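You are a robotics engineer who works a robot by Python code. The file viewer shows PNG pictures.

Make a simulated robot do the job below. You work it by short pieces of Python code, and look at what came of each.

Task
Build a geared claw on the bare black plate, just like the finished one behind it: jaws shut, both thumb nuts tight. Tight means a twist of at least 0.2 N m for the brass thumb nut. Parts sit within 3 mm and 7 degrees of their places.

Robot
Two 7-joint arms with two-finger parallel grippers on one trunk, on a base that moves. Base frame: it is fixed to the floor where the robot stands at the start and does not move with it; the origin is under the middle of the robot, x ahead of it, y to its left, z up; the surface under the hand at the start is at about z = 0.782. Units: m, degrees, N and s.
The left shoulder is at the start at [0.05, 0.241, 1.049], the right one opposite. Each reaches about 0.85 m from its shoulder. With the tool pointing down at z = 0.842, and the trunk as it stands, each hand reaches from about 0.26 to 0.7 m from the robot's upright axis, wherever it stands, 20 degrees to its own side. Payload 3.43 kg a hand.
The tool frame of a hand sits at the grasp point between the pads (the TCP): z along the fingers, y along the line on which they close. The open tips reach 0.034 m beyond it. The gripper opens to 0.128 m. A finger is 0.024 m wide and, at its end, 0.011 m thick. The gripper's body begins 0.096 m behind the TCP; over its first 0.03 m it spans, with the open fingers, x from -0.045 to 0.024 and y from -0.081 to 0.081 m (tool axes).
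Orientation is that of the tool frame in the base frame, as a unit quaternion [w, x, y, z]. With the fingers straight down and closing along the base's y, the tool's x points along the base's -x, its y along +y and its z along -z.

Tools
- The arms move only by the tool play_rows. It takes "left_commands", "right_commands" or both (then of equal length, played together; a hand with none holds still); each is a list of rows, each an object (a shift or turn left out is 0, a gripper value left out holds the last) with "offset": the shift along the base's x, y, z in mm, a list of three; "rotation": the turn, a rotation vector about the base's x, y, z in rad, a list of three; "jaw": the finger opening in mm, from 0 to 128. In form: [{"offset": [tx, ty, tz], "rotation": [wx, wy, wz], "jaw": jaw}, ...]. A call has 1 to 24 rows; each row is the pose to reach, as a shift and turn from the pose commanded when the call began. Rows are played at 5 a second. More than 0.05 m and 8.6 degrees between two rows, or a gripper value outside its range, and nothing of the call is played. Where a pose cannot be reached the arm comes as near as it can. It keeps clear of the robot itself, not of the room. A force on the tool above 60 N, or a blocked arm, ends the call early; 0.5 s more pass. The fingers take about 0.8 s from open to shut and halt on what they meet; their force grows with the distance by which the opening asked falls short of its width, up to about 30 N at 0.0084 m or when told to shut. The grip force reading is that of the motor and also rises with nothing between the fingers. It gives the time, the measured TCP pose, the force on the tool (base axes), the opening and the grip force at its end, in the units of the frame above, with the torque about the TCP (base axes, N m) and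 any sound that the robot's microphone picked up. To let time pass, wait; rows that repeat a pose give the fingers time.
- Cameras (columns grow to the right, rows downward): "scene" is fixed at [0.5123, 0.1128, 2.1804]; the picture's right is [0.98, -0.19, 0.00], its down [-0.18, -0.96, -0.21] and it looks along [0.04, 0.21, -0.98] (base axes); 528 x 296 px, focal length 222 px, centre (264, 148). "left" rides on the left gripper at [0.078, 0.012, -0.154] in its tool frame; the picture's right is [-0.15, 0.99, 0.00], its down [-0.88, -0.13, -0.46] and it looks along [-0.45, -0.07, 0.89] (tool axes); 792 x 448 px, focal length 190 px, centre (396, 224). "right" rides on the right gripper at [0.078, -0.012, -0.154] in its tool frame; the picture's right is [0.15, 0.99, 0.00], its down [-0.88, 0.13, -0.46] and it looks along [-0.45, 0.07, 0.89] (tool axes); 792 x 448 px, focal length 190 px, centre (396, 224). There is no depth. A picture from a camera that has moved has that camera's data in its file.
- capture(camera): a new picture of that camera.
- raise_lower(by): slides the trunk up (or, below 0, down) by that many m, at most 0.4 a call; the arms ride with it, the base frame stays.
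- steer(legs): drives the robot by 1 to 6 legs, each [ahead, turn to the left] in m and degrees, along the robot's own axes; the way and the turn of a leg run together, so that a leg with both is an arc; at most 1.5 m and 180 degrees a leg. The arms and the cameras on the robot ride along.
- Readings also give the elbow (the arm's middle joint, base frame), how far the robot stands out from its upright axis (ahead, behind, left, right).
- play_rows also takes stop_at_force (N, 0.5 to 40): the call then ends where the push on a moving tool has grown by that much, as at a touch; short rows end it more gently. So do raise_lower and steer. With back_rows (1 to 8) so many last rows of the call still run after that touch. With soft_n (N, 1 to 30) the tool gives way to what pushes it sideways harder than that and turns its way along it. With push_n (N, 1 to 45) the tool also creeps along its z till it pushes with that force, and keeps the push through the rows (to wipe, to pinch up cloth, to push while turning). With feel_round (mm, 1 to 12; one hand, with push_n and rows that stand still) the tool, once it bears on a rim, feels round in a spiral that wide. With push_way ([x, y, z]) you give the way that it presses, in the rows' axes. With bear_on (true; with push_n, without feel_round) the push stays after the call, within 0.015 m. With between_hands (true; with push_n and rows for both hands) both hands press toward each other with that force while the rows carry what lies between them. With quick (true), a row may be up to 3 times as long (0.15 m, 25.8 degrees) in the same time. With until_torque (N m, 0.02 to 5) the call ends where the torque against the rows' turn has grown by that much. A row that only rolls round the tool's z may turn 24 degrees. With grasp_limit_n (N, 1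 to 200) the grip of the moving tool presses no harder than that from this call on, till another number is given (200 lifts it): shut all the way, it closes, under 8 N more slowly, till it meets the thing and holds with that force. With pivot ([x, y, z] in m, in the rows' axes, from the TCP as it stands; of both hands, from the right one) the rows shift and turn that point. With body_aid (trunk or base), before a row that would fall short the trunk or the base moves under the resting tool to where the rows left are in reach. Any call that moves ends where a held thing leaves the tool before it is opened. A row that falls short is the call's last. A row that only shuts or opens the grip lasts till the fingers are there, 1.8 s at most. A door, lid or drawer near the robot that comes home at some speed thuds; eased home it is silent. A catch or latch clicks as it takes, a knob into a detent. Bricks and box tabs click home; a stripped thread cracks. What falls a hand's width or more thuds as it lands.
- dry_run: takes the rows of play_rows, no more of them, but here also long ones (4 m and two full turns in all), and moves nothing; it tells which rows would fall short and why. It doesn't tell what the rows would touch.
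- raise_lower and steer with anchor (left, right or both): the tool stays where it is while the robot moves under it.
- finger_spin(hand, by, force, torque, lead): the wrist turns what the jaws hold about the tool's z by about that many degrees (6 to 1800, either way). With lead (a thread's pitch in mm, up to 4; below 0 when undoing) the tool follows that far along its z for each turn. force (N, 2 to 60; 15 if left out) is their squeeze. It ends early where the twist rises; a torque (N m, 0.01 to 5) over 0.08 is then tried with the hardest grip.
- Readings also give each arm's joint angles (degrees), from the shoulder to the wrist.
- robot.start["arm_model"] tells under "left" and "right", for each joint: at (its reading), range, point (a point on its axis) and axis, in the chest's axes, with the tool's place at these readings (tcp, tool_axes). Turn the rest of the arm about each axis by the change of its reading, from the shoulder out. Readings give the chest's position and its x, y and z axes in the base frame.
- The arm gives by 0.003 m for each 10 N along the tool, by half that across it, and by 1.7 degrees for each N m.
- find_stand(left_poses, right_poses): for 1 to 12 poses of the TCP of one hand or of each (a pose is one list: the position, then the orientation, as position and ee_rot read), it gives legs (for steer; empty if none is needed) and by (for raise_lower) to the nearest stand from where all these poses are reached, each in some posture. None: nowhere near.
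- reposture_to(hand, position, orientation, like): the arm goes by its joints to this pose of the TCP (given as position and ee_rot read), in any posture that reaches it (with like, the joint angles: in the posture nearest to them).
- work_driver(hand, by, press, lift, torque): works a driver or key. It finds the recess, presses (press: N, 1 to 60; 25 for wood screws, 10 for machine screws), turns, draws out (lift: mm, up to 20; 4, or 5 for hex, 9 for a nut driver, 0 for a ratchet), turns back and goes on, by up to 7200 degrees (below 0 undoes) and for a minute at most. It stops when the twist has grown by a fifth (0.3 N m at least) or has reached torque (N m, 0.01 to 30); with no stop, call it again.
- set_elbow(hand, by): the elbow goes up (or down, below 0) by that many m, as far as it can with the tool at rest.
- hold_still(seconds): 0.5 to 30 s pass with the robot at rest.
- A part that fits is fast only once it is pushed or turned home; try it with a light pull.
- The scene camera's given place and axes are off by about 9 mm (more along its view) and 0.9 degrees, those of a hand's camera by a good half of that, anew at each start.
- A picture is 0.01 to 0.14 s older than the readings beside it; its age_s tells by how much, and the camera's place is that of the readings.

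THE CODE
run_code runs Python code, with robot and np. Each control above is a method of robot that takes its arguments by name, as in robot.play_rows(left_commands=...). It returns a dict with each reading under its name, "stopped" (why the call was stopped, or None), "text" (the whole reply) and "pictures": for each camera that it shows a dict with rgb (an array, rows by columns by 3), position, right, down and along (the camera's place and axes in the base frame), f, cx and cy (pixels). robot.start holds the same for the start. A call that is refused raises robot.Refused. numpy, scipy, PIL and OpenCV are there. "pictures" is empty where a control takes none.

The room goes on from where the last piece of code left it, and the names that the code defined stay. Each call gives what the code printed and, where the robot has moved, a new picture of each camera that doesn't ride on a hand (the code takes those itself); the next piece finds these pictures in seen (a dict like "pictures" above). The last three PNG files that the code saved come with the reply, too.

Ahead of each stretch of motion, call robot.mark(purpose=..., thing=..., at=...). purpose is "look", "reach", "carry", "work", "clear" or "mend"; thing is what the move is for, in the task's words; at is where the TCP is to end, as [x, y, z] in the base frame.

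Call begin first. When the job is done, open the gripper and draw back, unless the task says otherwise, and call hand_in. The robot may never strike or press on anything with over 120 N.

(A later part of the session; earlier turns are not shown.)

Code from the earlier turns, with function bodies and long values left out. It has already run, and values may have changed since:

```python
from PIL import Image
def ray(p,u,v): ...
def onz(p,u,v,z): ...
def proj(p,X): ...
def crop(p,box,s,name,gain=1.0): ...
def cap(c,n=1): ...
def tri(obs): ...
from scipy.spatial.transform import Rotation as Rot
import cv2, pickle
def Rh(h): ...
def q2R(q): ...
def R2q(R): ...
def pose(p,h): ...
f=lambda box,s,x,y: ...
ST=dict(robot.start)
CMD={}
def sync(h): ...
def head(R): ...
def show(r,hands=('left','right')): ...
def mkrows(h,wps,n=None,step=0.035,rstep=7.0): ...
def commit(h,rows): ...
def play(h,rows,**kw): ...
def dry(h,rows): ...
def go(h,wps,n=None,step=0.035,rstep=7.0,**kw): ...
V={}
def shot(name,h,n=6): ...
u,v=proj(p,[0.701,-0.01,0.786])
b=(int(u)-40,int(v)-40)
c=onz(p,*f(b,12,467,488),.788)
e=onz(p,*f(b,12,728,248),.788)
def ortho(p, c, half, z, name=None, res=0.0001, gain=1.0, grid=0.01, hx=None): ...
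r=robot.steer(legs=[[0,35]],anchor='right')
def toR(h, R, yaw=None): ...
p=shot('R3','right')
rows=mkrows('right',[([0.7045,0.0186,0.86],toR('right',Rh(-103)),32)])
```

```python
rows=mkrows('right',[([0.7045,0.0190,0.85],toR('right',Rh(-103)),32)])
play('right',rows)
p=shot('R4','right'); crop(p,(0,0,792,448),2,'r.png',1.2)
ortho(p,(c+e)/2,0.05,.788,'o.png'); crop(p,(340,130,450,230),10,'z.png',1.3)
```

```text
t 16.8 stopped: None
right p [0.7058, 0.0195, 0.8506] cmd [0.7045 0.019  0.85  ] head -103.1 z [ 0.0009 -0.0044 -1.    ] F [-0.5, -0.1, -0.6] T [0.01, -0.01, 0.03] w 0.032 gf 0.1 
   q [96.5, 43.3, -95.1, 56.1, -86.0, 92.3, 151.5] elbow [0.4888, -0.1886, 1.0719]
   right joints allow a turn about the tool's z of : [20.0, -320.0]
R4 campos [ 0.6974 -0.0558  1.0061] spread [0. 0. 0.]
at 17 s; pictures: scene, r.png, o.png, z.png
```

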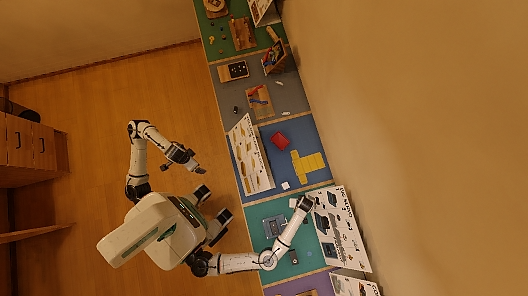

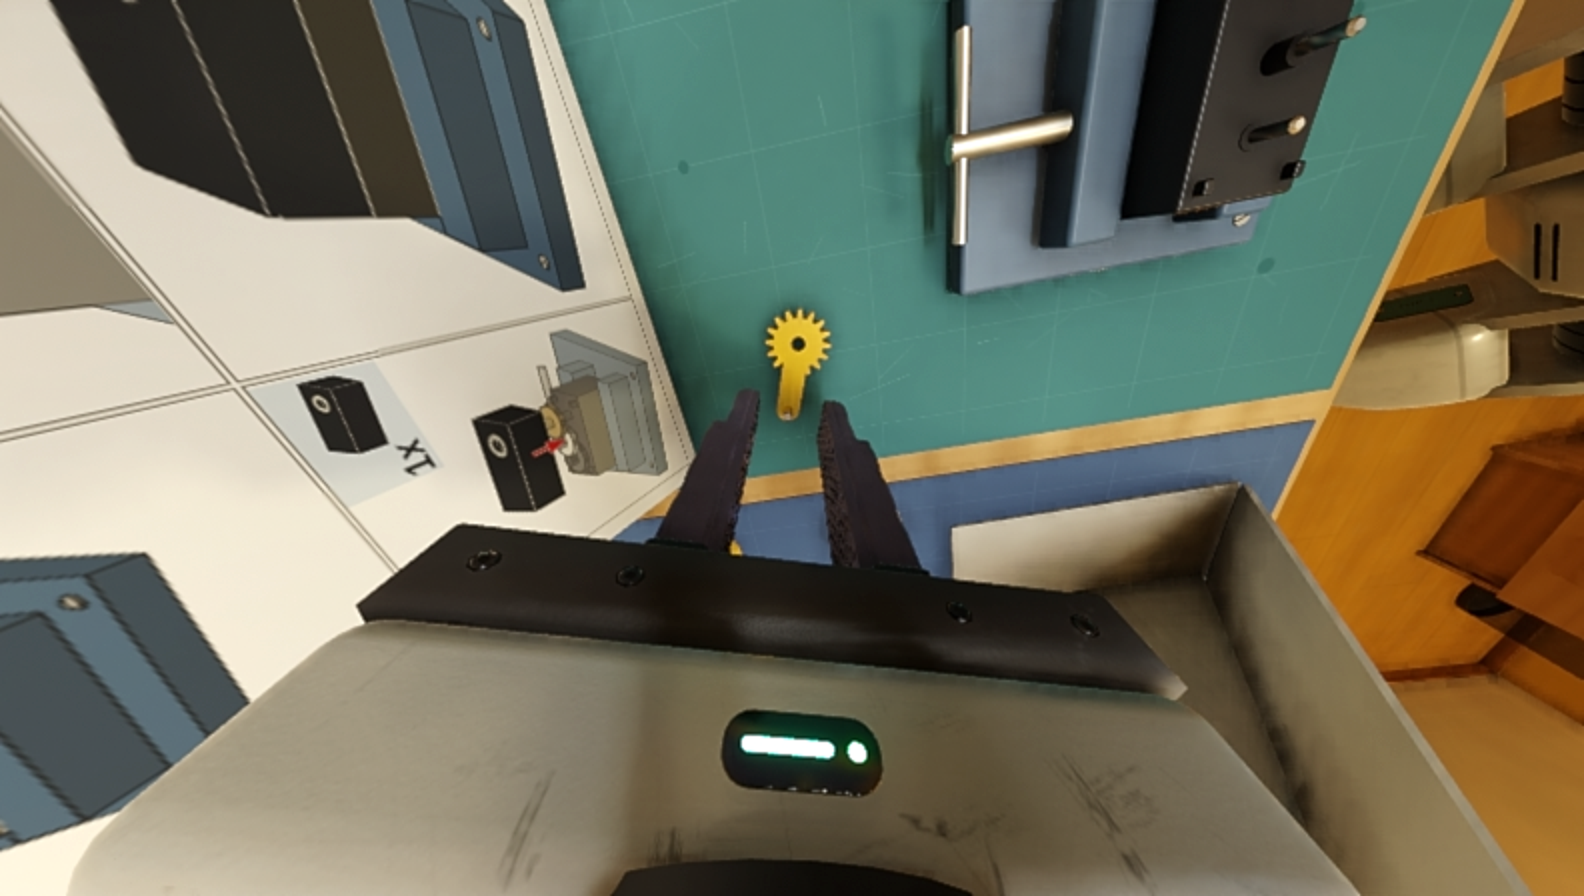

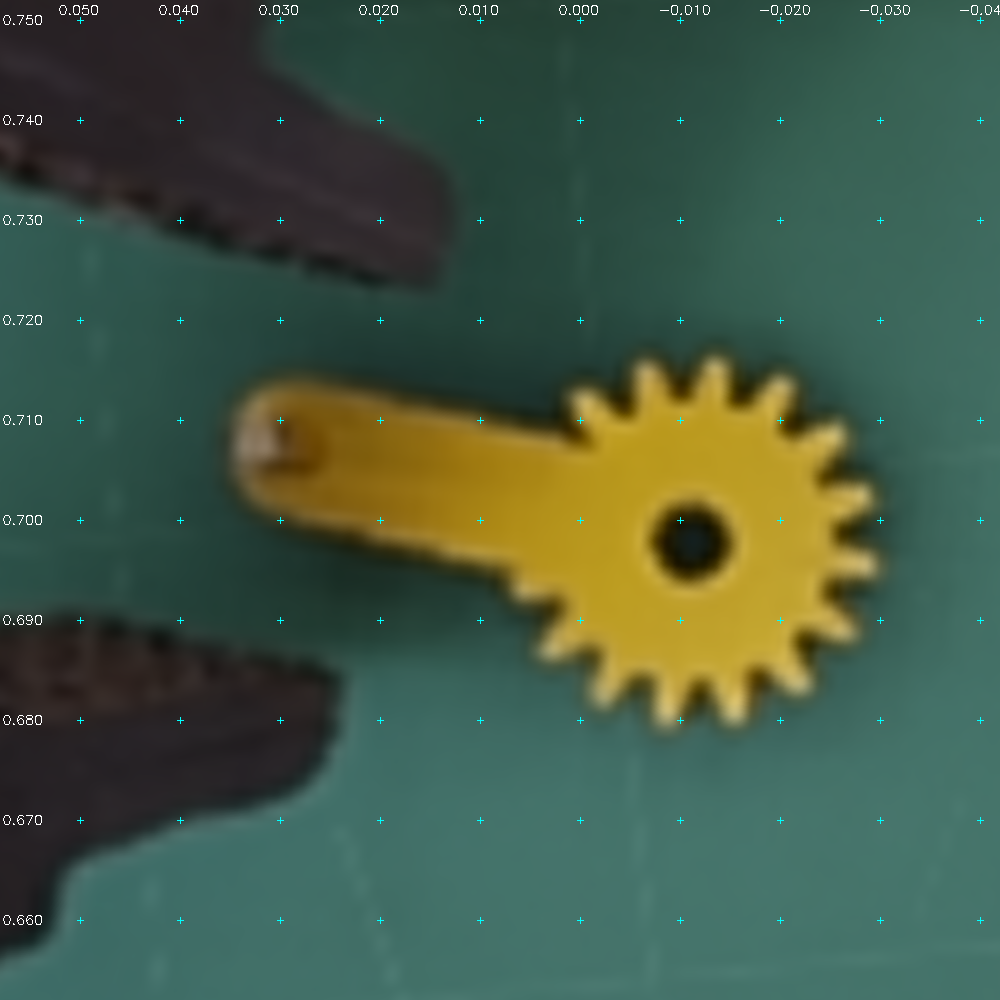

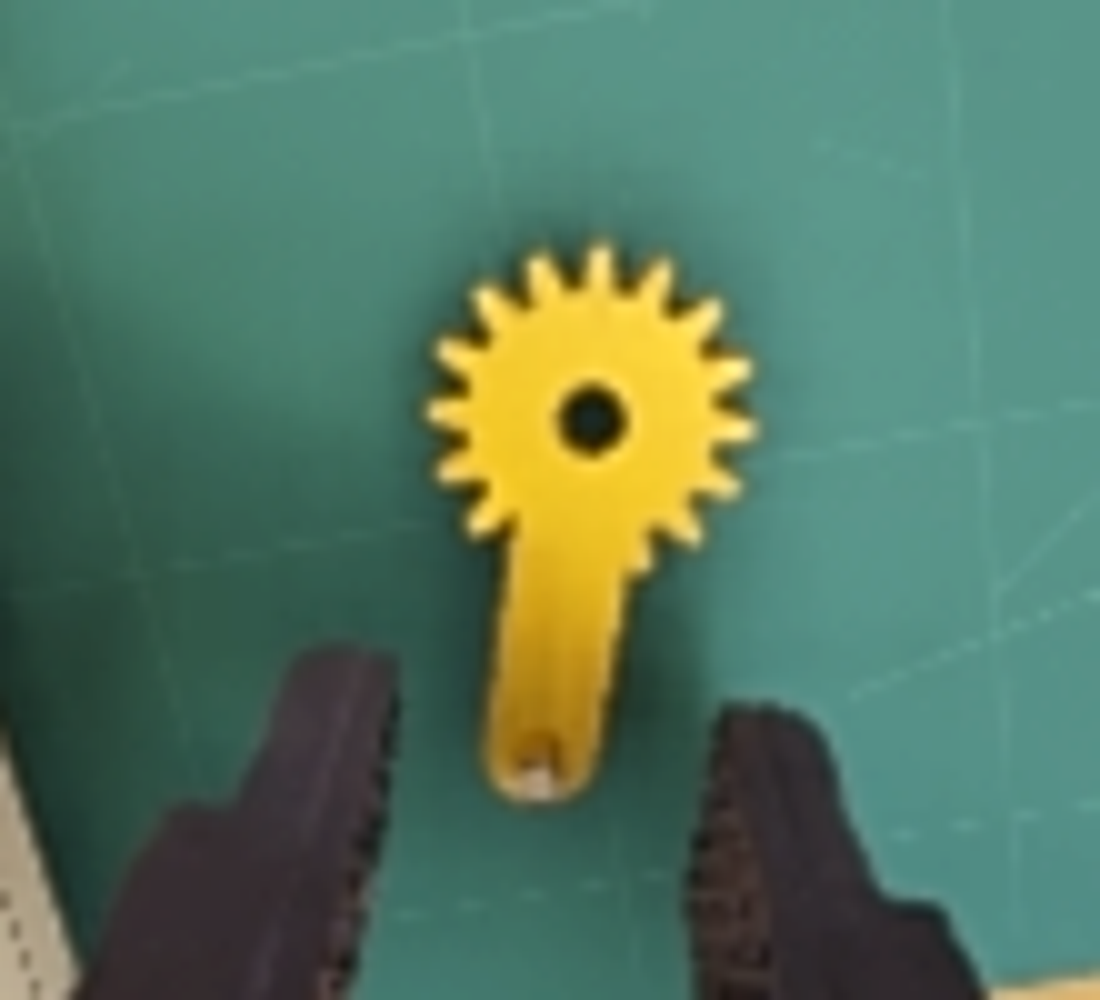

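```python
def Rc(p):
    M=np.c_[p['right'],p['down'],p['along']]; U,_,Vt=np.linalg.svd(M); return U@Vt
AM=robot.start['arm_model']
def fk(h,q,chest=None,axes=None):
    m=AM[h]; R=np.eye(3); t=np.zeros(3); pts=[]
    for i in range(7):
        a=np.array(m['axis'][i]); a/=np.linalg.norm(a); o=np.array(m['point'][i]); pts.append(R@o+t)
        Ri=Rot.from_rotvec(a*np.radians(q[i]-m['at'][i])).as_matrix()
        t=R@(o-Ri@o)+t; R=R@Ri
    P_=np.array(pts+[R@np.array(m['tcp'])+t]); Rt=R@np.array(m['tool_axes']).T
    if chest is not None:
        A=np.array(axes).T; P_=P_@A.T+chest; Rt=A@Rt
    return P_,Rt
for k in ['R0','R1','R2','R3','R4','L0','L1']:
    p=V[k]; P_,Rt=fk(p['hand'],p['q'],p['st']['chest position'],p['st']['chest axes'])
    print(k,'by reading',p['tR'].T@(p['position']-p['tp'])*1000,np.degrees(Rot.from_matrix(p['tR'].T@Rc(p)).as_rotvec()).round(2))
    print('   by cmd    ',p['cR'].T@(p['position']-p['cp'])*1000,np.degrees(Rot.from_matrix(p['cR'].T@Rc(p)).as_rotvec()).round(2))
    print('   by fk     ',Rt.T@(p['position']-P_[-1])*1000,np.degrees(Rot.from_matrix(Rt.T@Rc(p)).as_rotvec()).round(2),p['st']['chest position'])
```

```text
R0 by reading [  78.4  -12.  -155.5] [-22.29 -19.25  79.93]
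   by cmd     [  78.4  -12.  -155.5] [-22.29 -19.25  79.93]
   by fk      [  77.8788  -12.2709 -154.9089] [-22.35 -19.27  79.84] [0.0002, 0.0009, 1.0495]
R1 by reading [  76.6359  -12.8787 -155.2562] [-22.27 -19.29  79.92]
   by cmd     [  76.417   -11.1354 -153.8   ] [-21.95 -19.52  80.07]
   by fk      [  77.1315  -11.3433 -155.3645] [-22.3  -19.23  79.95] [-0.0004, -0.0008, 1.0471]
R2 by reading [  78.1521  -10.8938 -155.3   ] [-22.42 -19.28  80.03]
   by cmd     [  78.1521  -10.8938 -155.3   ] [-22.42 -19.28  80.03]
   by fk      [  77.0456  -11.9297 -153.5907] [-22.39 -19.26  79.99] [-0.0003, 0.0006, 1.0497]
R3 by reading [  77.3027   -9.8255 -154.0804] [-22.16 -19.37  80.  ]
   by cmd     [  77.769   -11.1645 -155.    ] [-22.31 -19.43  80.18]
   by fk      [  77.2247   -9.6548 -154.0802] [-22.26 -19.29  80.03] [-0.0003, 0.0005, 1.0499]
R4 by reading [  75.878    -9.1447 -155.1767] [-22.28 -19.27  80.01]
   by cmd     [  74.48     -9.9083 -156.1   ] [-22.02 -19.18  80.1 ]
   by fk      [  77.4339  -11.2471 -154.1559] [-22.37 -19.29  79.93] [-0.0002, 0.0006, 1.0497]
L0 by reading [  78.7   10.4 -154.1] [-20.04 -23.26  96.35]
   by cmd     [  78.7   10.4 -154.1] [-20.04 -23.26  96.35]
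   by fk      [  78.2287   10.2598 -152.906 ] [-19.99 -23.25  96.37] [0.0002, 0.0009, 1.0495]
L1 by reading [  76.6233   11.6604 -155.2   ] [-20.02 -23.36  96.34]
   by cmd     [  76.6233   11.6604 -155.2   ] [-20.02 -23.36  96.34]
   by fk      [  76.5987   11.1008 -154.4382] [-20.2  -23.26  96.24] [-0.0003, 0.0006, 1.0497]
at 17 s; pictures: none, as the robot has not moved
```

```python
from scipy.optimize import least_squares
from scipy.sparse import lil_matrix
NOM={}
for h,ks in (('right',['R0','R1','R2','R3','R4']),('left',['L0','L1'])):
    NOM[h]=dict(t=np.array([0.0777,-0.0115 if h=='right' else 0.0115,-0.1544]),R=Rot.from_matrix([V[k]['tR'].T@Rc(V[k]) for k in ks]).mean().as_matrix())
MNT={h:np.zeros(6) for h in NOM}
def prior(p):
    n=NOM[p['hand']]; P_,Rt=fk(p['hand'],p['q'],p['st']['chest position'],p['st']['chest axes'])
    R1=Rc(p)@n['R'].T; R=Rot.from_matrix([R1,R1,p['tR']]).mean().as_matrix()
    t=(p['position']-R@n['t'])*.38+p['tp']*.38+P_[-1]*.24
    return t,R
def camfrom(p,t,R,m=None):
    h=p['hand']; n=NOM[h]; m=MNT[h] if m is None else m
    C=R@n['R']@Rot.from_rotvec(m[3:]).as_matrix()
    o=dict(p); o.update(position=t+R@(n['t']+m[:3]),right=C[:,0],down=C[:,1],along=C[:,2],T=t,TR=R); return o
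def selfmask(p):
    m=np.full((448,792),255,np.uint8)
    if p['hand']=='right': poly=[(25,448),(30,425),(170,305),(172,295),(225,256),(560,292),(600,340),(680,448)]
    else: poly=[(140,448),(145,425),(215,325),(240,287),(570,250),(603,290),(690,395),(690,425),(660,448)]
    cv2.fillPoly(m,[np.array(poly)],0)
    c=camfrom(p,np.zeros(3),np.eye(3)); w=p['w']/2
    for s in (1,-1):
        pts=[[x,s*y,z] for x in(-.016,.016) for y,z in((w-.004,.037),(w+.015,.037),(w+.022,0),(w-.003,-.09),(w+.026,-.09))]
        cv2.fillConvexPoly(m,cv2.convexHull(proj(c,np.array(pts)).astype(np.int32)),0)
    if p.get('held') is not None:
        cv2.fillConvexPoly(m,cv2.convexHull(proj(c,np.array(p['held'])).astype(np.int32)),0)
    return m
def orth2(p,box,z,res):
    xs=np.arange(box[0],box[1],res); ys=np.arange(box[2],box[3],res)
    X,Y=np.meshgrid(xs,ys,indexing='ij'); W=np.stack([X,Y,np.full_like(X,z)],-1); uv=(proj(p,W)-0.5).astype(np.float32)
    g=np.log(p['rgbf']@[.35,.45,.2]+8).astype(np.float32)
    im=cv2.remap(g,uv[...,0],uv[...,1],cv2.INTER_CUBIC,borderMode=cv2.BORDER_REPLICATE)
    m=cv2.remap(selfmask(p),uv[...,0],uv[...,1],cv2.INTER_NEAREST); m[(W-p['position'])@p['along']<0.03]=0
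    im=cv2.GaussianBlur(im,(0,0),1.0)-cv2.GaussianBlur(im,(0,0),4)
    return im,m
def tracks(keys,box,z,res=0.001,hw=11,sr=7,cams=None,minc=0.85,nmax=150):
    C={k:(cams[k] if cams and k in cams else camfrom(V[k],*prior(V[k]))) for k in keys}
    O={k:orth2(C[k],box,z,res) for k in keys}
    E={k:cv2.erode(O[k][1],np.ones((2*hw+5,)*2,np.uint8)) for k in keys}
    b=hw+sr+1
    for k in keys: E[k][:b]=0;E[k][-b:]=0;E[k][:,:b]=0;E[k][:,-b:]=0
    used=np.full_like(E[keys[0]],255); T=[]
    for a in keys[::-1]:
        oth=np.max([E[k] for k in keys if k!=a],0)
        pts=cv2.goodFeaturesToTrack(O[a][0],nmax,0.001,10,mask=E[a]&used&oth,blockSize=9)
        if pts is None: continue
        for x,y in pts[:,0].astype(int):
            tp=O[a][0][y-hw:y+hw+1,x-hw:x+hw+1]; tr={a:(x,y)}
            for k in keys:
                if k==a or not E[k][y,x]: continue
                s=cv2.matchTemplate(O[k][0][y-hw-sr:y+hw+sr+1,x-hw-sr:x+hw+sr+1],tp,cv2.TM_CCOEFF_NORMED)
                i,j=np.unravel_index(s.argmax(),s.shape)
                if s[i,j]<minc or min(i,j)==0 or max(i,j)==2*sr: continue
                g=np.array([s[i,j+1]-s[i,j-1],s[i+1,j]-s[i-1,j]])/2; hxy=(s[i+1,j+1]+s[i-1,j-1]-s[i+1,j-1]-s[i-1,j+1])/4
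                H=np.array([[s[i,j+1]+s[i,j-1]-2*s[i,j],hxy],[hxy,s[i+1,j]+s[i-1,j]-2*s[i,j]]]); ev=np.linalg.eigvalsh(-H)
                if ev[0]<0.2*ev[1]: continue
                d=-np.linalg.solve(H,g); tr[k]=(x+j-sr+d[0],y+i-sr+d[1])
            if len(tr)>1:
                cv2.circle(used,(int(x),int(y)),9,0,-1)
                T.append(dict(X=np.array([box[0]+y*res,box[2]+x*res,z]),obs={k:proj(C[k],[box[0]+v*res,box[2]+u*res,z]) for k,(u,v) in tr.items()}))
    return T
CAM={}
def BA(T,verbose=True):
    keys=sorted({k for t in T for k in t['obs']}); hands=['left','right']; pr={k:prior(V[k]) for k in keys}; nk=len(keys)
    oi=np.array([i for i,t in enumerate(T) for k in t['obs']]); ok=np.array([keys.index(k) for t in T for k in t['obs']]); uv=np.array([t['obs'][k] for t in T for k in t['obs']])
    def cams(x):
        return [camfrom(V[k],pr[k][0]+x[12+6*i:15+6*i],Rot.from_rotvec(x[15+6*i:18+6*i]).as_matrix()@pr[k][1],x[6*hands.index(V[k]['hand']):][:6]) for i,k in enumerate(keys)]
    sig=np.r_[np.tile([.004]*3+[.008]*3,2),np.tile([.0005]*3+[.0012]*3,nk)]
    nrm=np.c_[(uv-[396,224])/190.1,np.ones(len(uv))]; W=np.ones(len(uv))
    def core(x):
        cs=cams(x); Pp=np.array([c['position'] for c in cs])[ok]; RR=np.array([np.c_[c['right'],c['down'],c['along']] for c in cs])[ok]
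        X=np.array([t['X'] for t in T]); dep=np.einsum('ni,ni->n',X[oi]-Pp,RR[:,:,2])
        A=np.stack([RR[:,:,0]-nrm[:,:1]*RR[:,:,2],RR[:,:,1]-nrm[:,1:2]*RR[:,:,2]],1)*(W/dep)[:,None,None]
        M=np.einsum('nai,naj->nij',A,A); MM=np.zeros((len(T),3,3)); bb=np.zeros((len(T),3)); np.add.at(MM,oi,M); np.add.at(bb,oi,np.einsum('nij,nj->ni',M,Pp))
        X=np.linalg.solve(MM+1e-4*np.eye(3),(bb+1e-4*X)[...,None])[...,0]
        d=np.einsum('ni,nij->nj',X[oi]-Pp,RR); return (d[:,:2]/d[:,2:]-nrm[:,:2])*190.1,X
    x=np.zeros(12+6*nk); x[:6]=MNT['left']; x[6:12]=MNT['right']
    for it in range(4):
        s=least_squares(lambda y:np.r_[(core(y*sig)[0]*W[:,None]).ravel()/0.25,y],x/sig,method='lm',max_nfev=4*(len(x)+1)); x=s.x*sig
        e,X=core(x); en=np.linalg.norm(e,axis=1); W=1/np.sqrt(1+(en/0.3)**2)
    sd=np.sqrt(np.diag(np.linalg.inv(s.jac.T@s.jac)))*sig
    MNT['left']=x[:6].copy(); MNT['right']=x[6:12].copy()
    for k,c in zip(keys,cams(x)): CAM[k]=c
    for t,X_ in zip(T,X): t['Xf']=X_
    print('obs',len(uv),'med err',np.median(en).round(3))
    for i,h in enumerate(hands): print(h,'mm',(x[6*i:6*i+3]*1e3).round(2),'deg',np.degrees(x[6*i+3:6*i+6]).round(2),'sd',(sd[6*i:6*i+3]*1e3).round(2),np.degrees(sd[6*i+3:6*i+6]).round(2))
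    if verbose:
        for i,k in enumerate(keys):
            if verbose is True or k in verbose: print(k,(ok==i).sum(),'d',(x[12+6*i:15+6*i]*1e3).round(2),np.degrees(x[15+6*i:18+6*i]).round(2),'T',CAM[k]['T'],'T-cmd',((CAM[k]['T']-V[k]['cp'])*1e3).round(2))
T1=tracks(['L0','R0','R1','R2','R3','R4'],(0.33,0.92,-0.55,0.4),0.784,res=0.0012)
print(len(T1)); BA(T1)
Z=np.array([t['Xf'][2] for t in T1 if len(t['obs'])>2]); print(np.histogram(Z,np.arange(.776,.796,.001)))
```

```text
84
obs 198 med err 0.049
left mm [ 1.9  -0.08  0.16] deg [ 0.2  -0.21 -0.39] sd [2.75 2.39 3.34] [0.34 0.3  0.21]
right mm [-1.31  2.23  0.31] deg [ 0.2  -0.21 -0.04] sd [0.86 0.62 3.33] [0.18 0.1  0.14]
L0 10 d [-0.03 -0.   -0.  ] [-0.01  0.    0.01] T [0.3441 0.1444 1.0781] T-cmd [-0.51 -0.34  0.17]
R0 10 d [ 0.    0.09 -0.03] [ 0.02  0.   -0.01] T [ 0.4211 -0.1304  0.9813] T-cmd [-0.45 -0.04  0.5 ]
R1 72 d [-0.44 -0.04  0.09] [ 0.01  0.02 -0.03] T [ 0.5845 -0.0708  0.9288] T-cmd [-0.52 -0.77 -1.2 ]
R2 73 d [ 0.36 -0.09 -0.28] [-0.04  0.    0.02] T [ 0.585  -0.0633  0.9297] T-cmd [0.73 0.46 0.5 ]
R3 21 d [ 0.14 -0.02  0.06] [ 0.01 -0.02  0.01] T [ 0.6601 -0.0192  0.911 ] T-cmd [0.06 0.85 1.02]
R4 12 d [-0.02  0.06  0.16] [-0.    0.01  0.  ] T [0.7047 0.0209 0.8513] T-cmd [0.19 1.85 1.27]
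(array([0, 0, 0, 0, 0, 1, 6, 4, 0, 1, 0, 0, 5, 4, 1, 0, 0, 0, 0, 0]), array([0.776, 0.777, 0.778, 0.779, 0.78 , 0.781, 0.782, 0.783, 0.784, 0.785, 0.786, 0.787, 0.788, 0.789, 0.79 , 0.791, 0.792, 0.793, 0.794, 0.795, 0.796]))
at 17 s; pictures: none, as the robot has not moved
```

```python
def toolcam(p): return camfrom(p,np.zeros(3),np.eye(3))
tc=toolcam(V['R0'])
for xy in [(556,290),(556,418),(1305,402),(1270,515)]:
    print(onz(tc,*f((240,140),6,*xy),0.034)*1000)
tc=toolcam(V['R4'])
for xy in [(398,657),(722,703)]: print(onz(tc,*f((340,130),10,*xy),0.034)*1000)
p=CAM['R4']; c=onz(p,*f((340,130),10,592,420),.7888); e=onz(p,*f((340,130),10,543,753),.7888); print(c,e,np.linalg.norm(e-c),np.degrees(np.arctan2(*(e-c)[[1,0]])))
print(tri([(CAM['R4'],*f((340,130),10,592,420)),(CAM['R1'],*f(b,12,467,488))]))
print('tool',p['T'],head(p['TR']),p['TR'][:,2],'gear in tool',p['TR'].T@(c-p['T'])*1e3,p['TR'].T@(e-p['T'])*1e3)
crop(V['R0'],(310,170,490,250),8,'z.png',2)
```

```text
[ 12.6404 -65.6887  34.    ]
[-10.999  -65.7939  34.    ]
[11.4918 65.2715 34.    ]
[-11.2248  65.3598  34.    ]
[ 11.8775 -17.5399  34.    ]
[11.8404 16.4354 34.    ]
[ 0.6975 -0.0115  0.7888] [0.7064 0.0278 0.7888] 0.04025162999969946 77.14773205416442
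(array([ 0.6975, -0.0113,  0.7883]), [array([-0.,  0.]), array([-0.,  0.])])
tool [0.7047 0.0209 0.8513] -103.0924193115667 [ 0.0006 -0.0045 -1.    ] gear in tool [32.8409 -0.2052 62.6088] [-7.41   -0.0367 62.4354]
at 17 s; pictures: z.png
```

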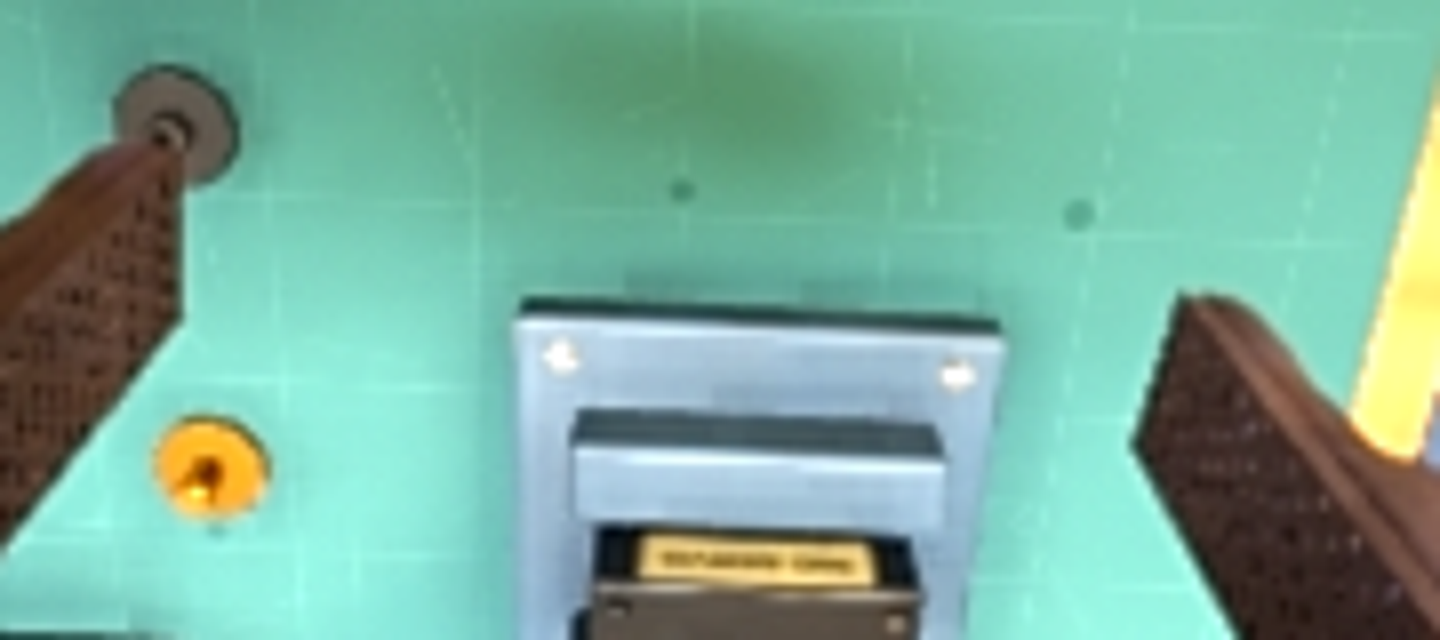

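```python
dx=Rh(-103)[:,0]*1.3
zs=[-5,-10,-15,-20,-25,-28,-30]+list(-30-0.5*np.arange(1,17))
rows=[dict(offset=[float(dx[0]*min(1,(i+1)/4)),float(dx[1]*min(1,(i+1)/4)),float(z)]) for i,z in enumerate(zs)]
r=play('right',rows,stop_at_force=3.5)
p=shot('R5','right'); crop(p,(340,130,450,230),10,'z.png',1.3)
```

```text
t 21.5 stopped: stopped in row 21 (right hand): the force on the tool changed by as much as was asked; the commanded pose now lies on the row's line, as far along as the tool got
right p [0.7044, 0.0192, 0.8157] cmd [0.7042 0.0177 0.812 ] head -102.9 z [ 0.0025 -0.0031 -1.    ] F [-0.2, -0.9, 0.7] T [-0.02, 0.0, -0.02] w 0.032 gf 0.0 
   q [93.0, 43.9, -95.4, 56.8, -86.6, 88.5, 151.5] elbow [0.4899, -0.1908, 1.0595]
   right joints allow a turn about the tool's z of : [20.0, -320.0]
   stopped in row 21 (right hand) : the force on the tool changed by as much as was asked; the commanded pose now lies on the row's line, as far along as the tool got
t: 21.5
left_position: [0.195, 0.3179, 1.0781]
left_ee_rot: [0.0, -0.307, 0.952, 0.0]
left_ft_force: [0.3, -0.2, -0.7]
left_torque: [0.0, -0.02, -0.02]
left_gripper_width: 0.1278
left_gripper_force: 0.1
left_joint angles: [117.3, 35.2, -71.4, 103.9, 123.1, -115.3, 80.2]
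left_elbow: [-0.0065, 0.4917, 1.1756]
right_position: [0.7044, 0.0192, 0.8157]
right_ee_rot: [0.0, -0.623, 0.782, -0.002]
right_ft_force: [-0.2, -0.9, 0.7]
right_torque: [-0.02, 0.0, -0.02]
right_gripper_width: 0.032
right_gripper_force: 0.0
right_joint angles: [93.0, 43.9, -95.4, 56.8, -86.6, 88.5, 151.5]
right_elbow: [0.4899, -0.1908, 1.0595]
right joints allow a turn about the tool's z of: [20.0, -320.0]
trunk travel left (down, up): [-0.22, 0.181]
robot x, y, heading: [0.0029, -0.004, 35.6]
stands out: [0.645, 0.28, 0.471, 0.503]
chest position: [-0.0003, 0.0005, 1.0496]
chest axes: [[0.8122, 0.5834, 0.0001], [-0.5834, 0.8122, 0.0], [0.0, 0.0, 1.0]]
stopped in row 21 (right hand): the force on the tool changed by as much as was asked; the commanded pose now lies on the row's line, as far along as the tool got
R5 campos [ 0.6984 -0.059   0.972 ] spread [0. 0. 0.]
at 21 s; pictures: scene, z.png
```

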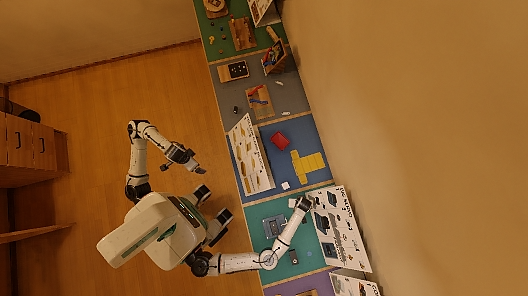

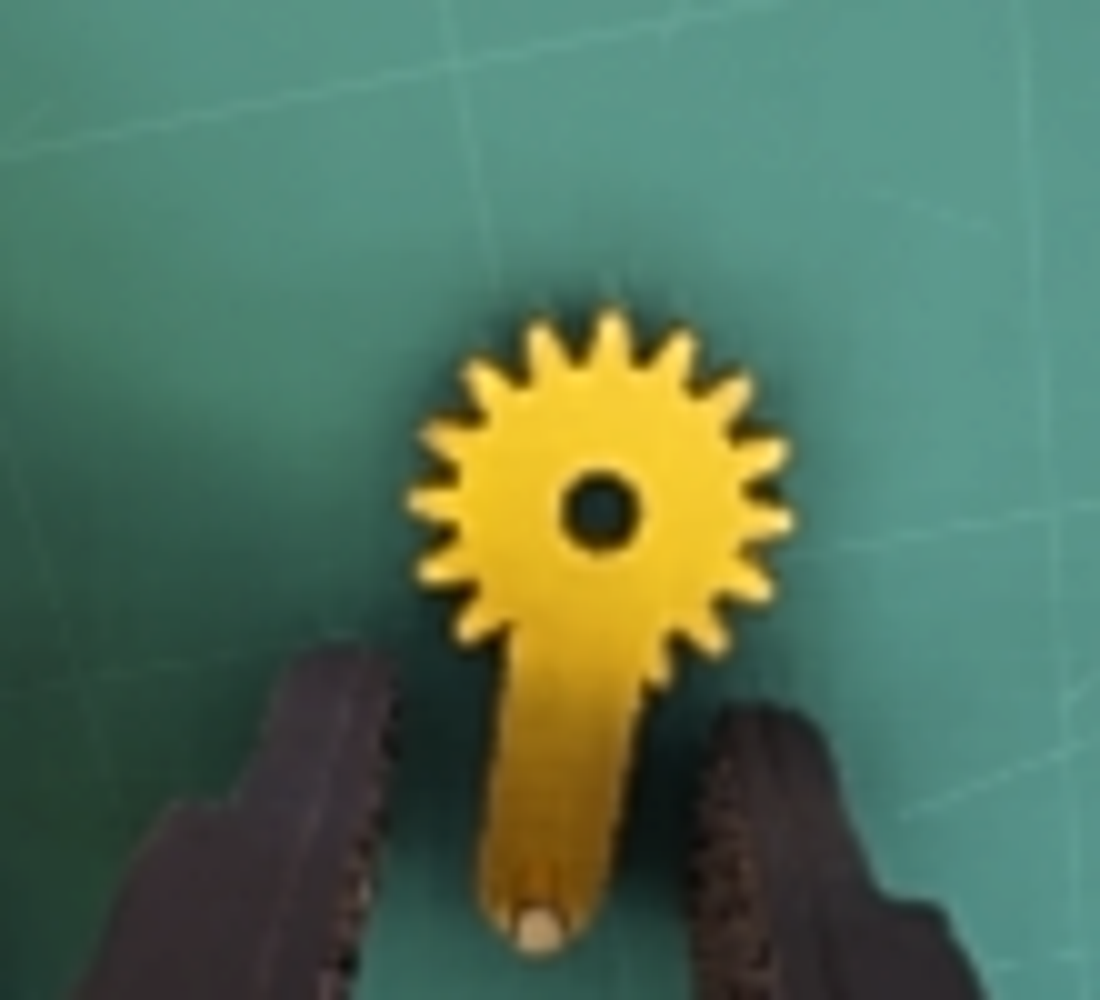

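```python
CMD['right']['p'][2]=0.8162
r=play('right',[dict(offset=[0,0,0.7],jaw=20),dict(offset=[0,0,0.7],jaw=0),dict(offset=[0,0,0.7],jaw=0)])
p=shot('R6','right'); crop(p,(340,130,450,230),10,'z.png',1.3)
robot.mark(purpose='carry',thing='yellow gear arm',at=[0.52,0.91,0.85])
r=robot.raise_lower(by=0.17); show(r); sync('left'); sync('right'); print(r['chest position'])
p=shot('R7','right'); crop(p,(340,130,450,230),10,'z2.png',1.3);crop(p,(0,0,792,448),2,'r.png',1.2)
print('table leg foot',tri([(V['L0'],459,139),(V['L1'],413,183)]))
print('left wheel front',tri([(V['L0'],386,109),(V['R0'],490,92)]))
print('right wheel front',tri([(V['L0'],319,120),(V['R0'],409,78)]))
print(onz(V['R1'],255,95,0.08),onz(V['R1'],265,5,0.08))
```

```text
t 22.8 stopped: None
right p [0.7058, 0.0185, 0.817] cmd [0.7042 0.0177 0.8169] head -103.1 z [ 0.0031  0.0025 -1.    ] F [-0.3, -0.6, 1.6] T [-0.05, 0.01, -0.02] w 0.012 gf 29.9 
   q [93.1, 44.3, -95.3, 57.4, -86.5, 88.3, 151.5] elbow [0.4889, -0.1923, 1.0599]
   left_mean force : [-0.15, -0.16, -0.37]
   right_mean force : [0.21, -0.32, 0.21]
   right joints allow a turn about the tool's z of : [20.0, -320.0]
R6 campos [ 0.6976 -0.0603  0.9719] spread [0. 0. 0.]
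t 25.5 stopped: None
left p [0.1943, 0.3174, 1.2473] cmd [0.1952 0.3178 1.0781] head -144.3 z [ 0.  0. -1.] F [-0.9, -0.5, 0.6] T [0.01, 0.01, 0.05] w 0.1278 gf 0.2 
   q [117.3, 35.1, -71.3, 103.9, 123.0, -115.3, 80.3] elbow [-0.0063, 0.4931, 1.345]
right p [0.7051, 0.0196, 0.9872] cmd [0.7042 0.0177 0.8169] head -103.1 z [ 0.0016  0.0012 -1.    ] F [0.1, 0.0, 0.1] T [0.03, 0.0, 0.0] w 0.012 gf 30.0 
   q [92.9, 44.3, -95.2, 57.2, -86.6, 88.3, 151.4] elbow [0.4903, -0.1918, 1.2285]
[0.0004, 0.0003, 1.2191]
R7 campos [ 0.6995 -0.0596  1.1413] spread [0. 0. 0.]
table leg foot (array([ 0.402 ,  0.5646, -0.1692]), [array([0.2, 0.1]), array([-0.1, -0.2])])
left wheel front (array([0.2058, 0.1277, 0.4344]), [array([0.1, 0.3]), array([ 0.1, -0.5])])
right wheel front (array([ 0.2051, -0.124 ,  0.4277]), [array([0.5, 0.8]), array([-0.1, -1.2])])
[-0.0666 -0.1879  0.08  ] [-0.0827  0.1225  0.08  ]
at 25 s; pictures: scene, z.png, z2.png, r.png
```

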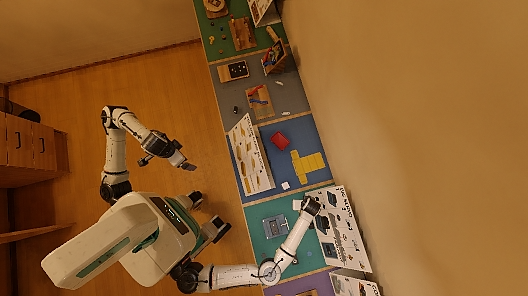

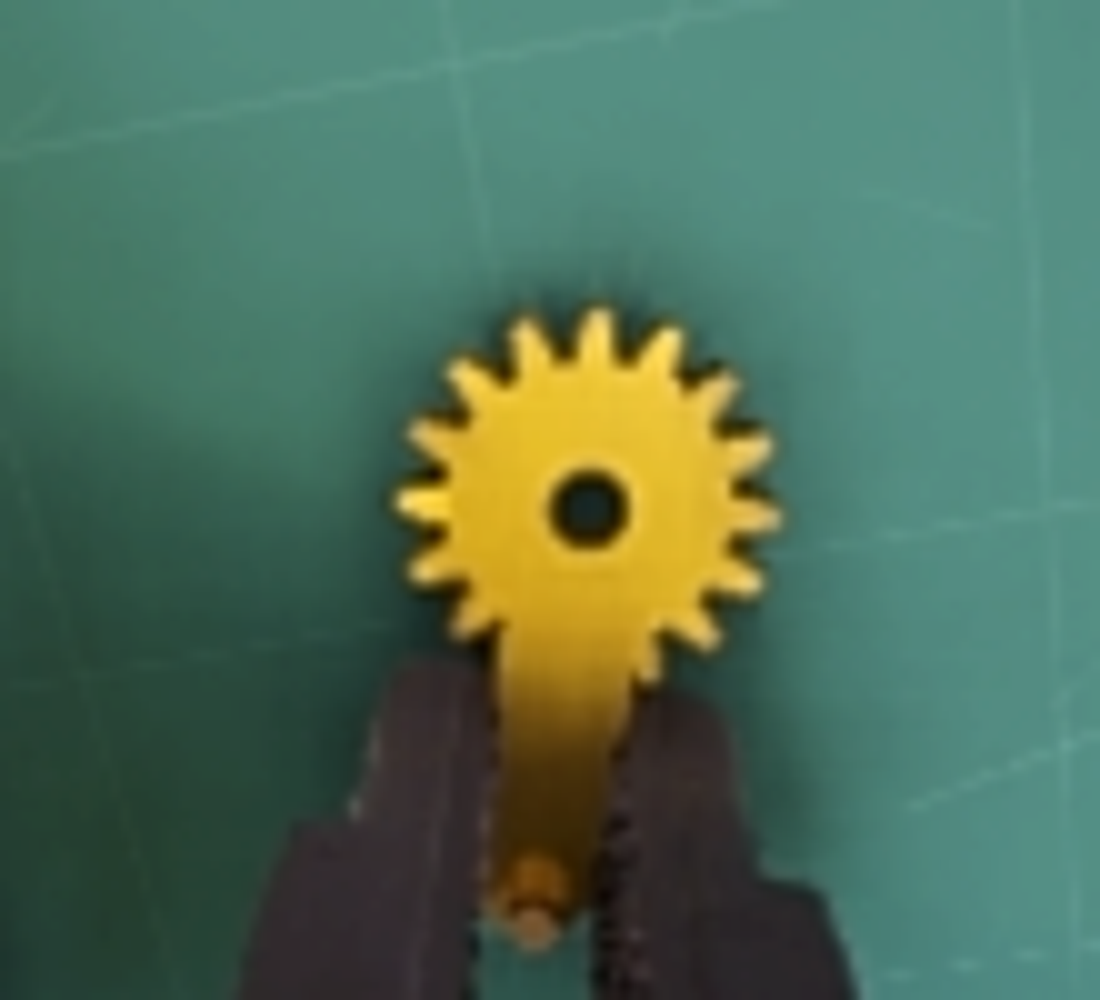

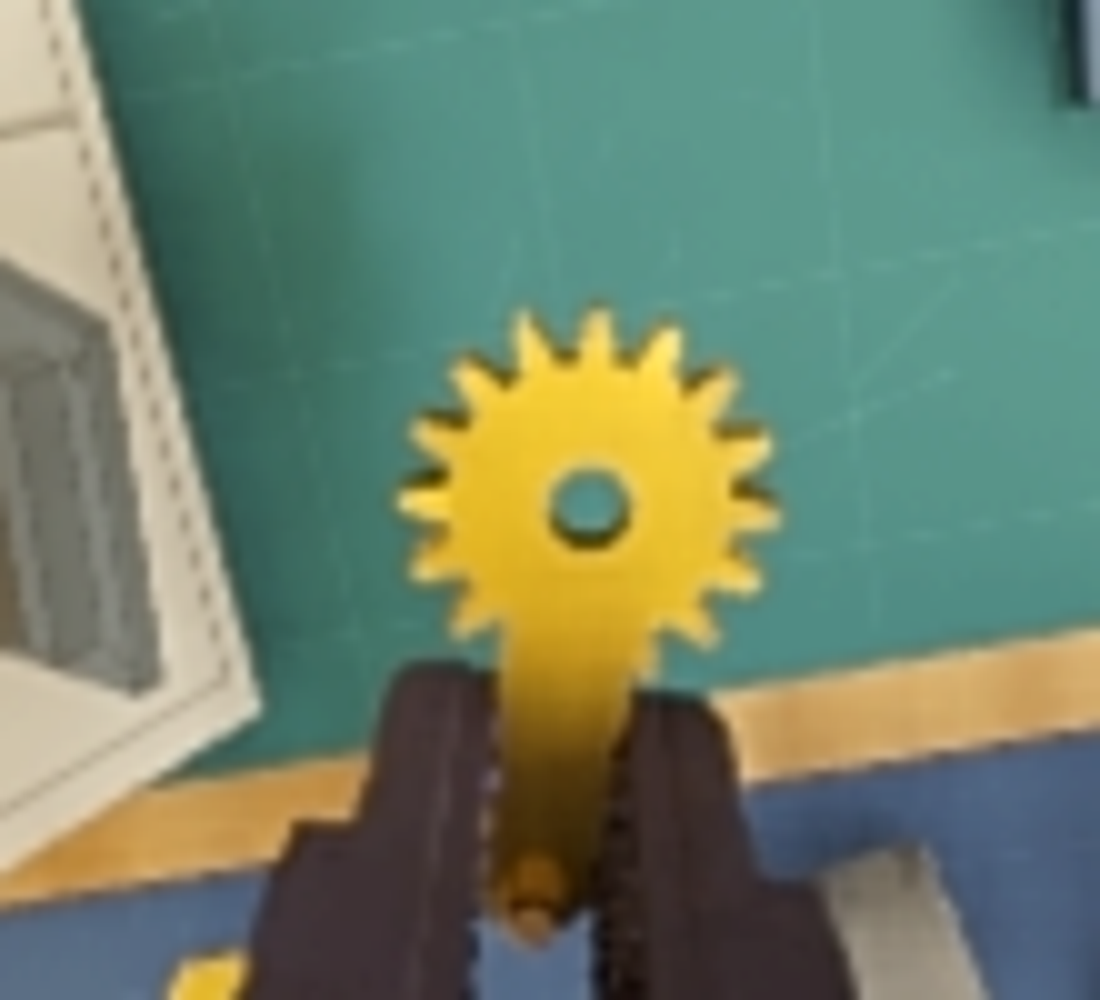

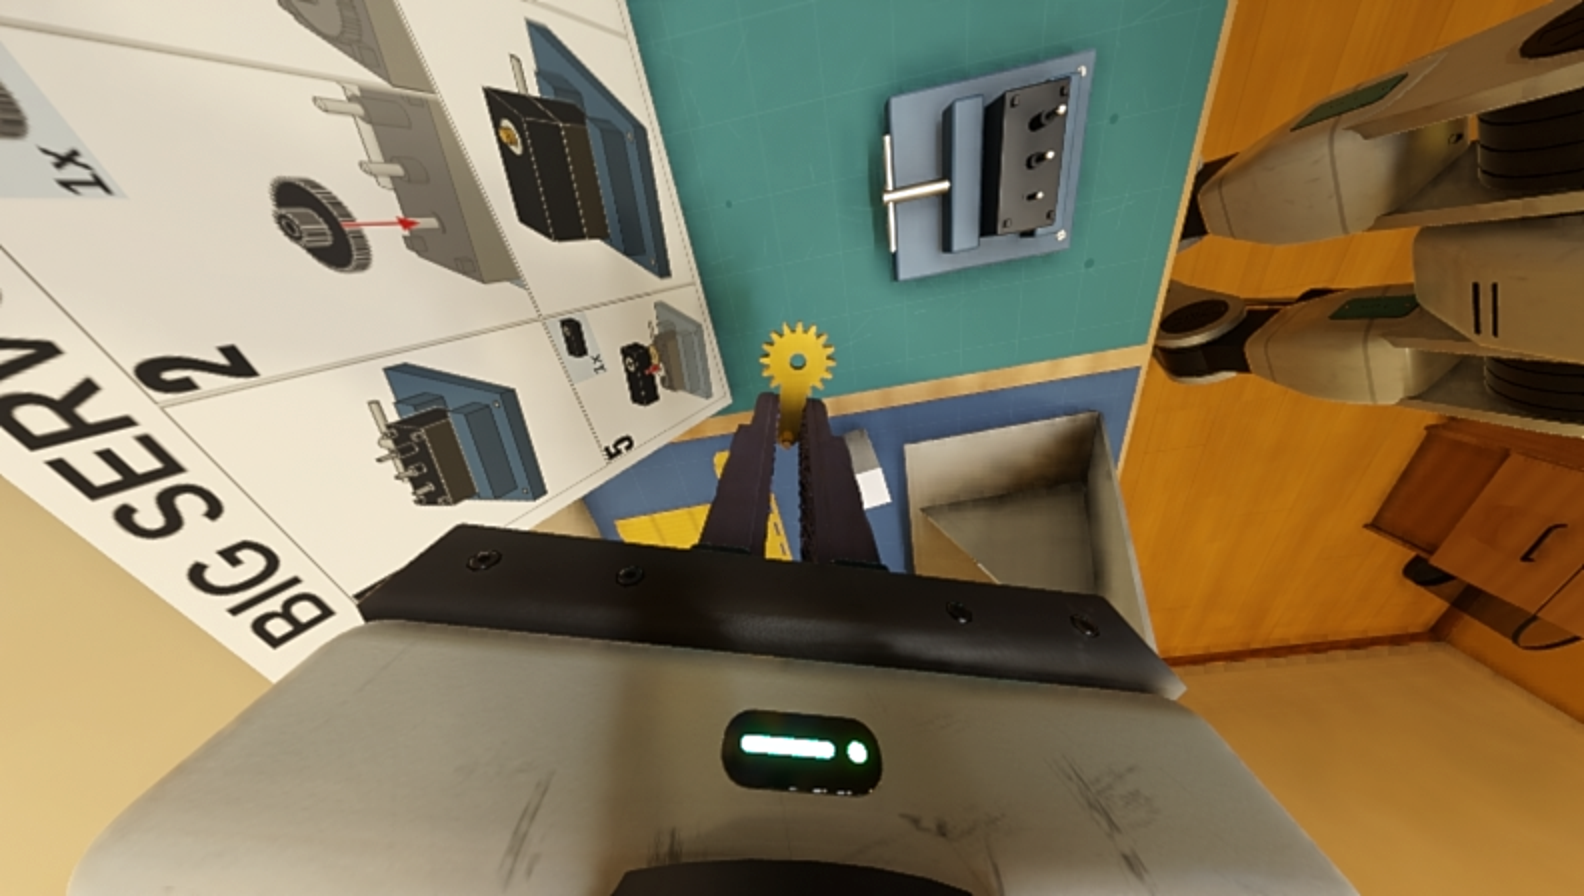

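```python
p=V['R7']; A=np.array(ST['chest axes']).T
for uv in [(603,95),(650,50),(700,22),(740,5),(780,10),(675,50)]:
    d=A.T@ray(p,*uv); o=A.T@p['position']; print(uv,o+d*(-0.15-o[1])/d[1])
for uv in [(708,130),(745,153)]:
    d=A.T@ray(p,*uv); o=A.T@p['position']; print(uv,o+d*(0-o[1])/d[1])
rows=mkrows('right',[([0.67,0.02,1.075],8,None),([0.47,0.066,1.12],24,None)])
dry('right',rows)
print(robot.find_stand(right_poses=[pose([0.76,0.81,0.817],-30),pose([0.757,0.59,0.817],0),pose([0.5,0.96,0.85],-46)],left_poses=[pose([0.35,1.21,0.817],80),pose([0.5,0.9,0.85],54)]))
```

```text
(603, 95) [ 0.0548 -0.15    0.516 ]
(650, 50) [-0.1147 -0.15    0.4582]
(700, 22) [-0.1784 -0.15    0.4991]
(740, 5) [-0.1937 -0.15    0.5475]
(780, 10) [-0.1179 -0.15    0.6543]
(675, 50) [-0.0785 -0.15    0.5442]
(708, 130) [0.0068 0.     0.6639]
(745, 153) [0.0642 0.     0.7609]
dry: every row is in reach
{'stopped': None, 'text': 'legs: [[0.0, 48.8], [0.7973, 0.0], [0.0, -48.8]]\nby: -0.1', 'legs': [[0.0, 48.8], [0.7973, 0.0], [0.0, -48.8]], 'by': -0.1, 'pictures': {}}
at 25 s; pictures: scene
```

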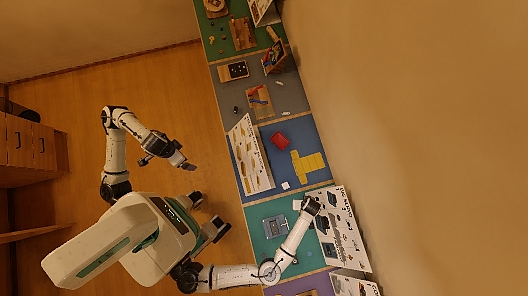

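```python
play('right',rows)
p=shot('R8','right'); 
print(ST['stands out'])
r=robot.steer(legs=[[0,48],[0.865,0],[0,-58]]); show(r); print(r['robot x, y, heading'],r['chest position'],r['stands out']); sync('left'); sync('right')
p=shot('R9','right'); crop(p,(0,0,792,448),2,'r.png',1.3)
p=shot('L2','left'); crop(p,(0,0,792,448),2,'l.png',1.5)
```

```text
t 28.2 stopped: None
right p [0.4682, 0.0656, 1.1198] cmd [0.47  0.066 1.12 ] head -78.7 z [-0.0044  0.001  -1.    ] F [0.5, 0.0, 0.7] T [0.02, -0.01, 0.01] w 0.0119 gf 29.4 
   q [117.9, 49.1, -99.7, 107.2, -69.2, 95.7, 172.1] elbow [0.4656, -0.2323, 1.3194]
   right joints allow a turn about the tool's z of : [0.0, -350.0]
R8 campos [ 0.4959 -0.0091  1.2741] spread [0. 0. 0.]
[0.488, 0.28, 0.47, 0.528]
t 39.1 stopped: stopped in leg 2: the robot was blocked (the scanner: something stands in the base's way); the commanded pose is now the measured one
left p [0.0041, 1.1576, 1.2478] cmd [0.1943 0.3174 1.2473] head -97.5 z [ 0.  0. -1.] F [-0.1, -0.4, -0.4] T [0.0, -0.04, -0.01] w 0.1278 gf 0.0 
   q [117.2, 35.2, -71.3, 103.9, 123.0, -115.3, 80.2] elbow [-0.2626, 1.1315, 1.3475]
right p [0.3756, 1.183, 1.1194] cmd [0.47  0.066 1.12 ] head -32.2 z [-0.0014  0.0025 -1.    ] F [-0.3, -0.7, -0.3] T [0.02, 0.02, 0.0] w 0.0119 gf 29.8 
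   q [117.9, 49.1, -99.6, 107.3, -69.3, 95.7, 172.2] elbow [0.5925, 0.9795, 1.3158]
   stops so far : 1
   stopped in leg 2 : the robot was blocked (the scanner: something stands in the base's way); the commanded pose is now the measured one
[0.104, 0.7959, 82.3] [0.1025, 0.7963, 1.2201] [0.488, 0.28, 0.471, 0.528]
R9 campos [0.4483 1.1517 1.2745] spread [0. 0. 0.]
L2 campos [-0.0184  1.0822  1.4033] spread [0. 0. 0.]
at 39 s; pictures: scene, r.png, l.png
```

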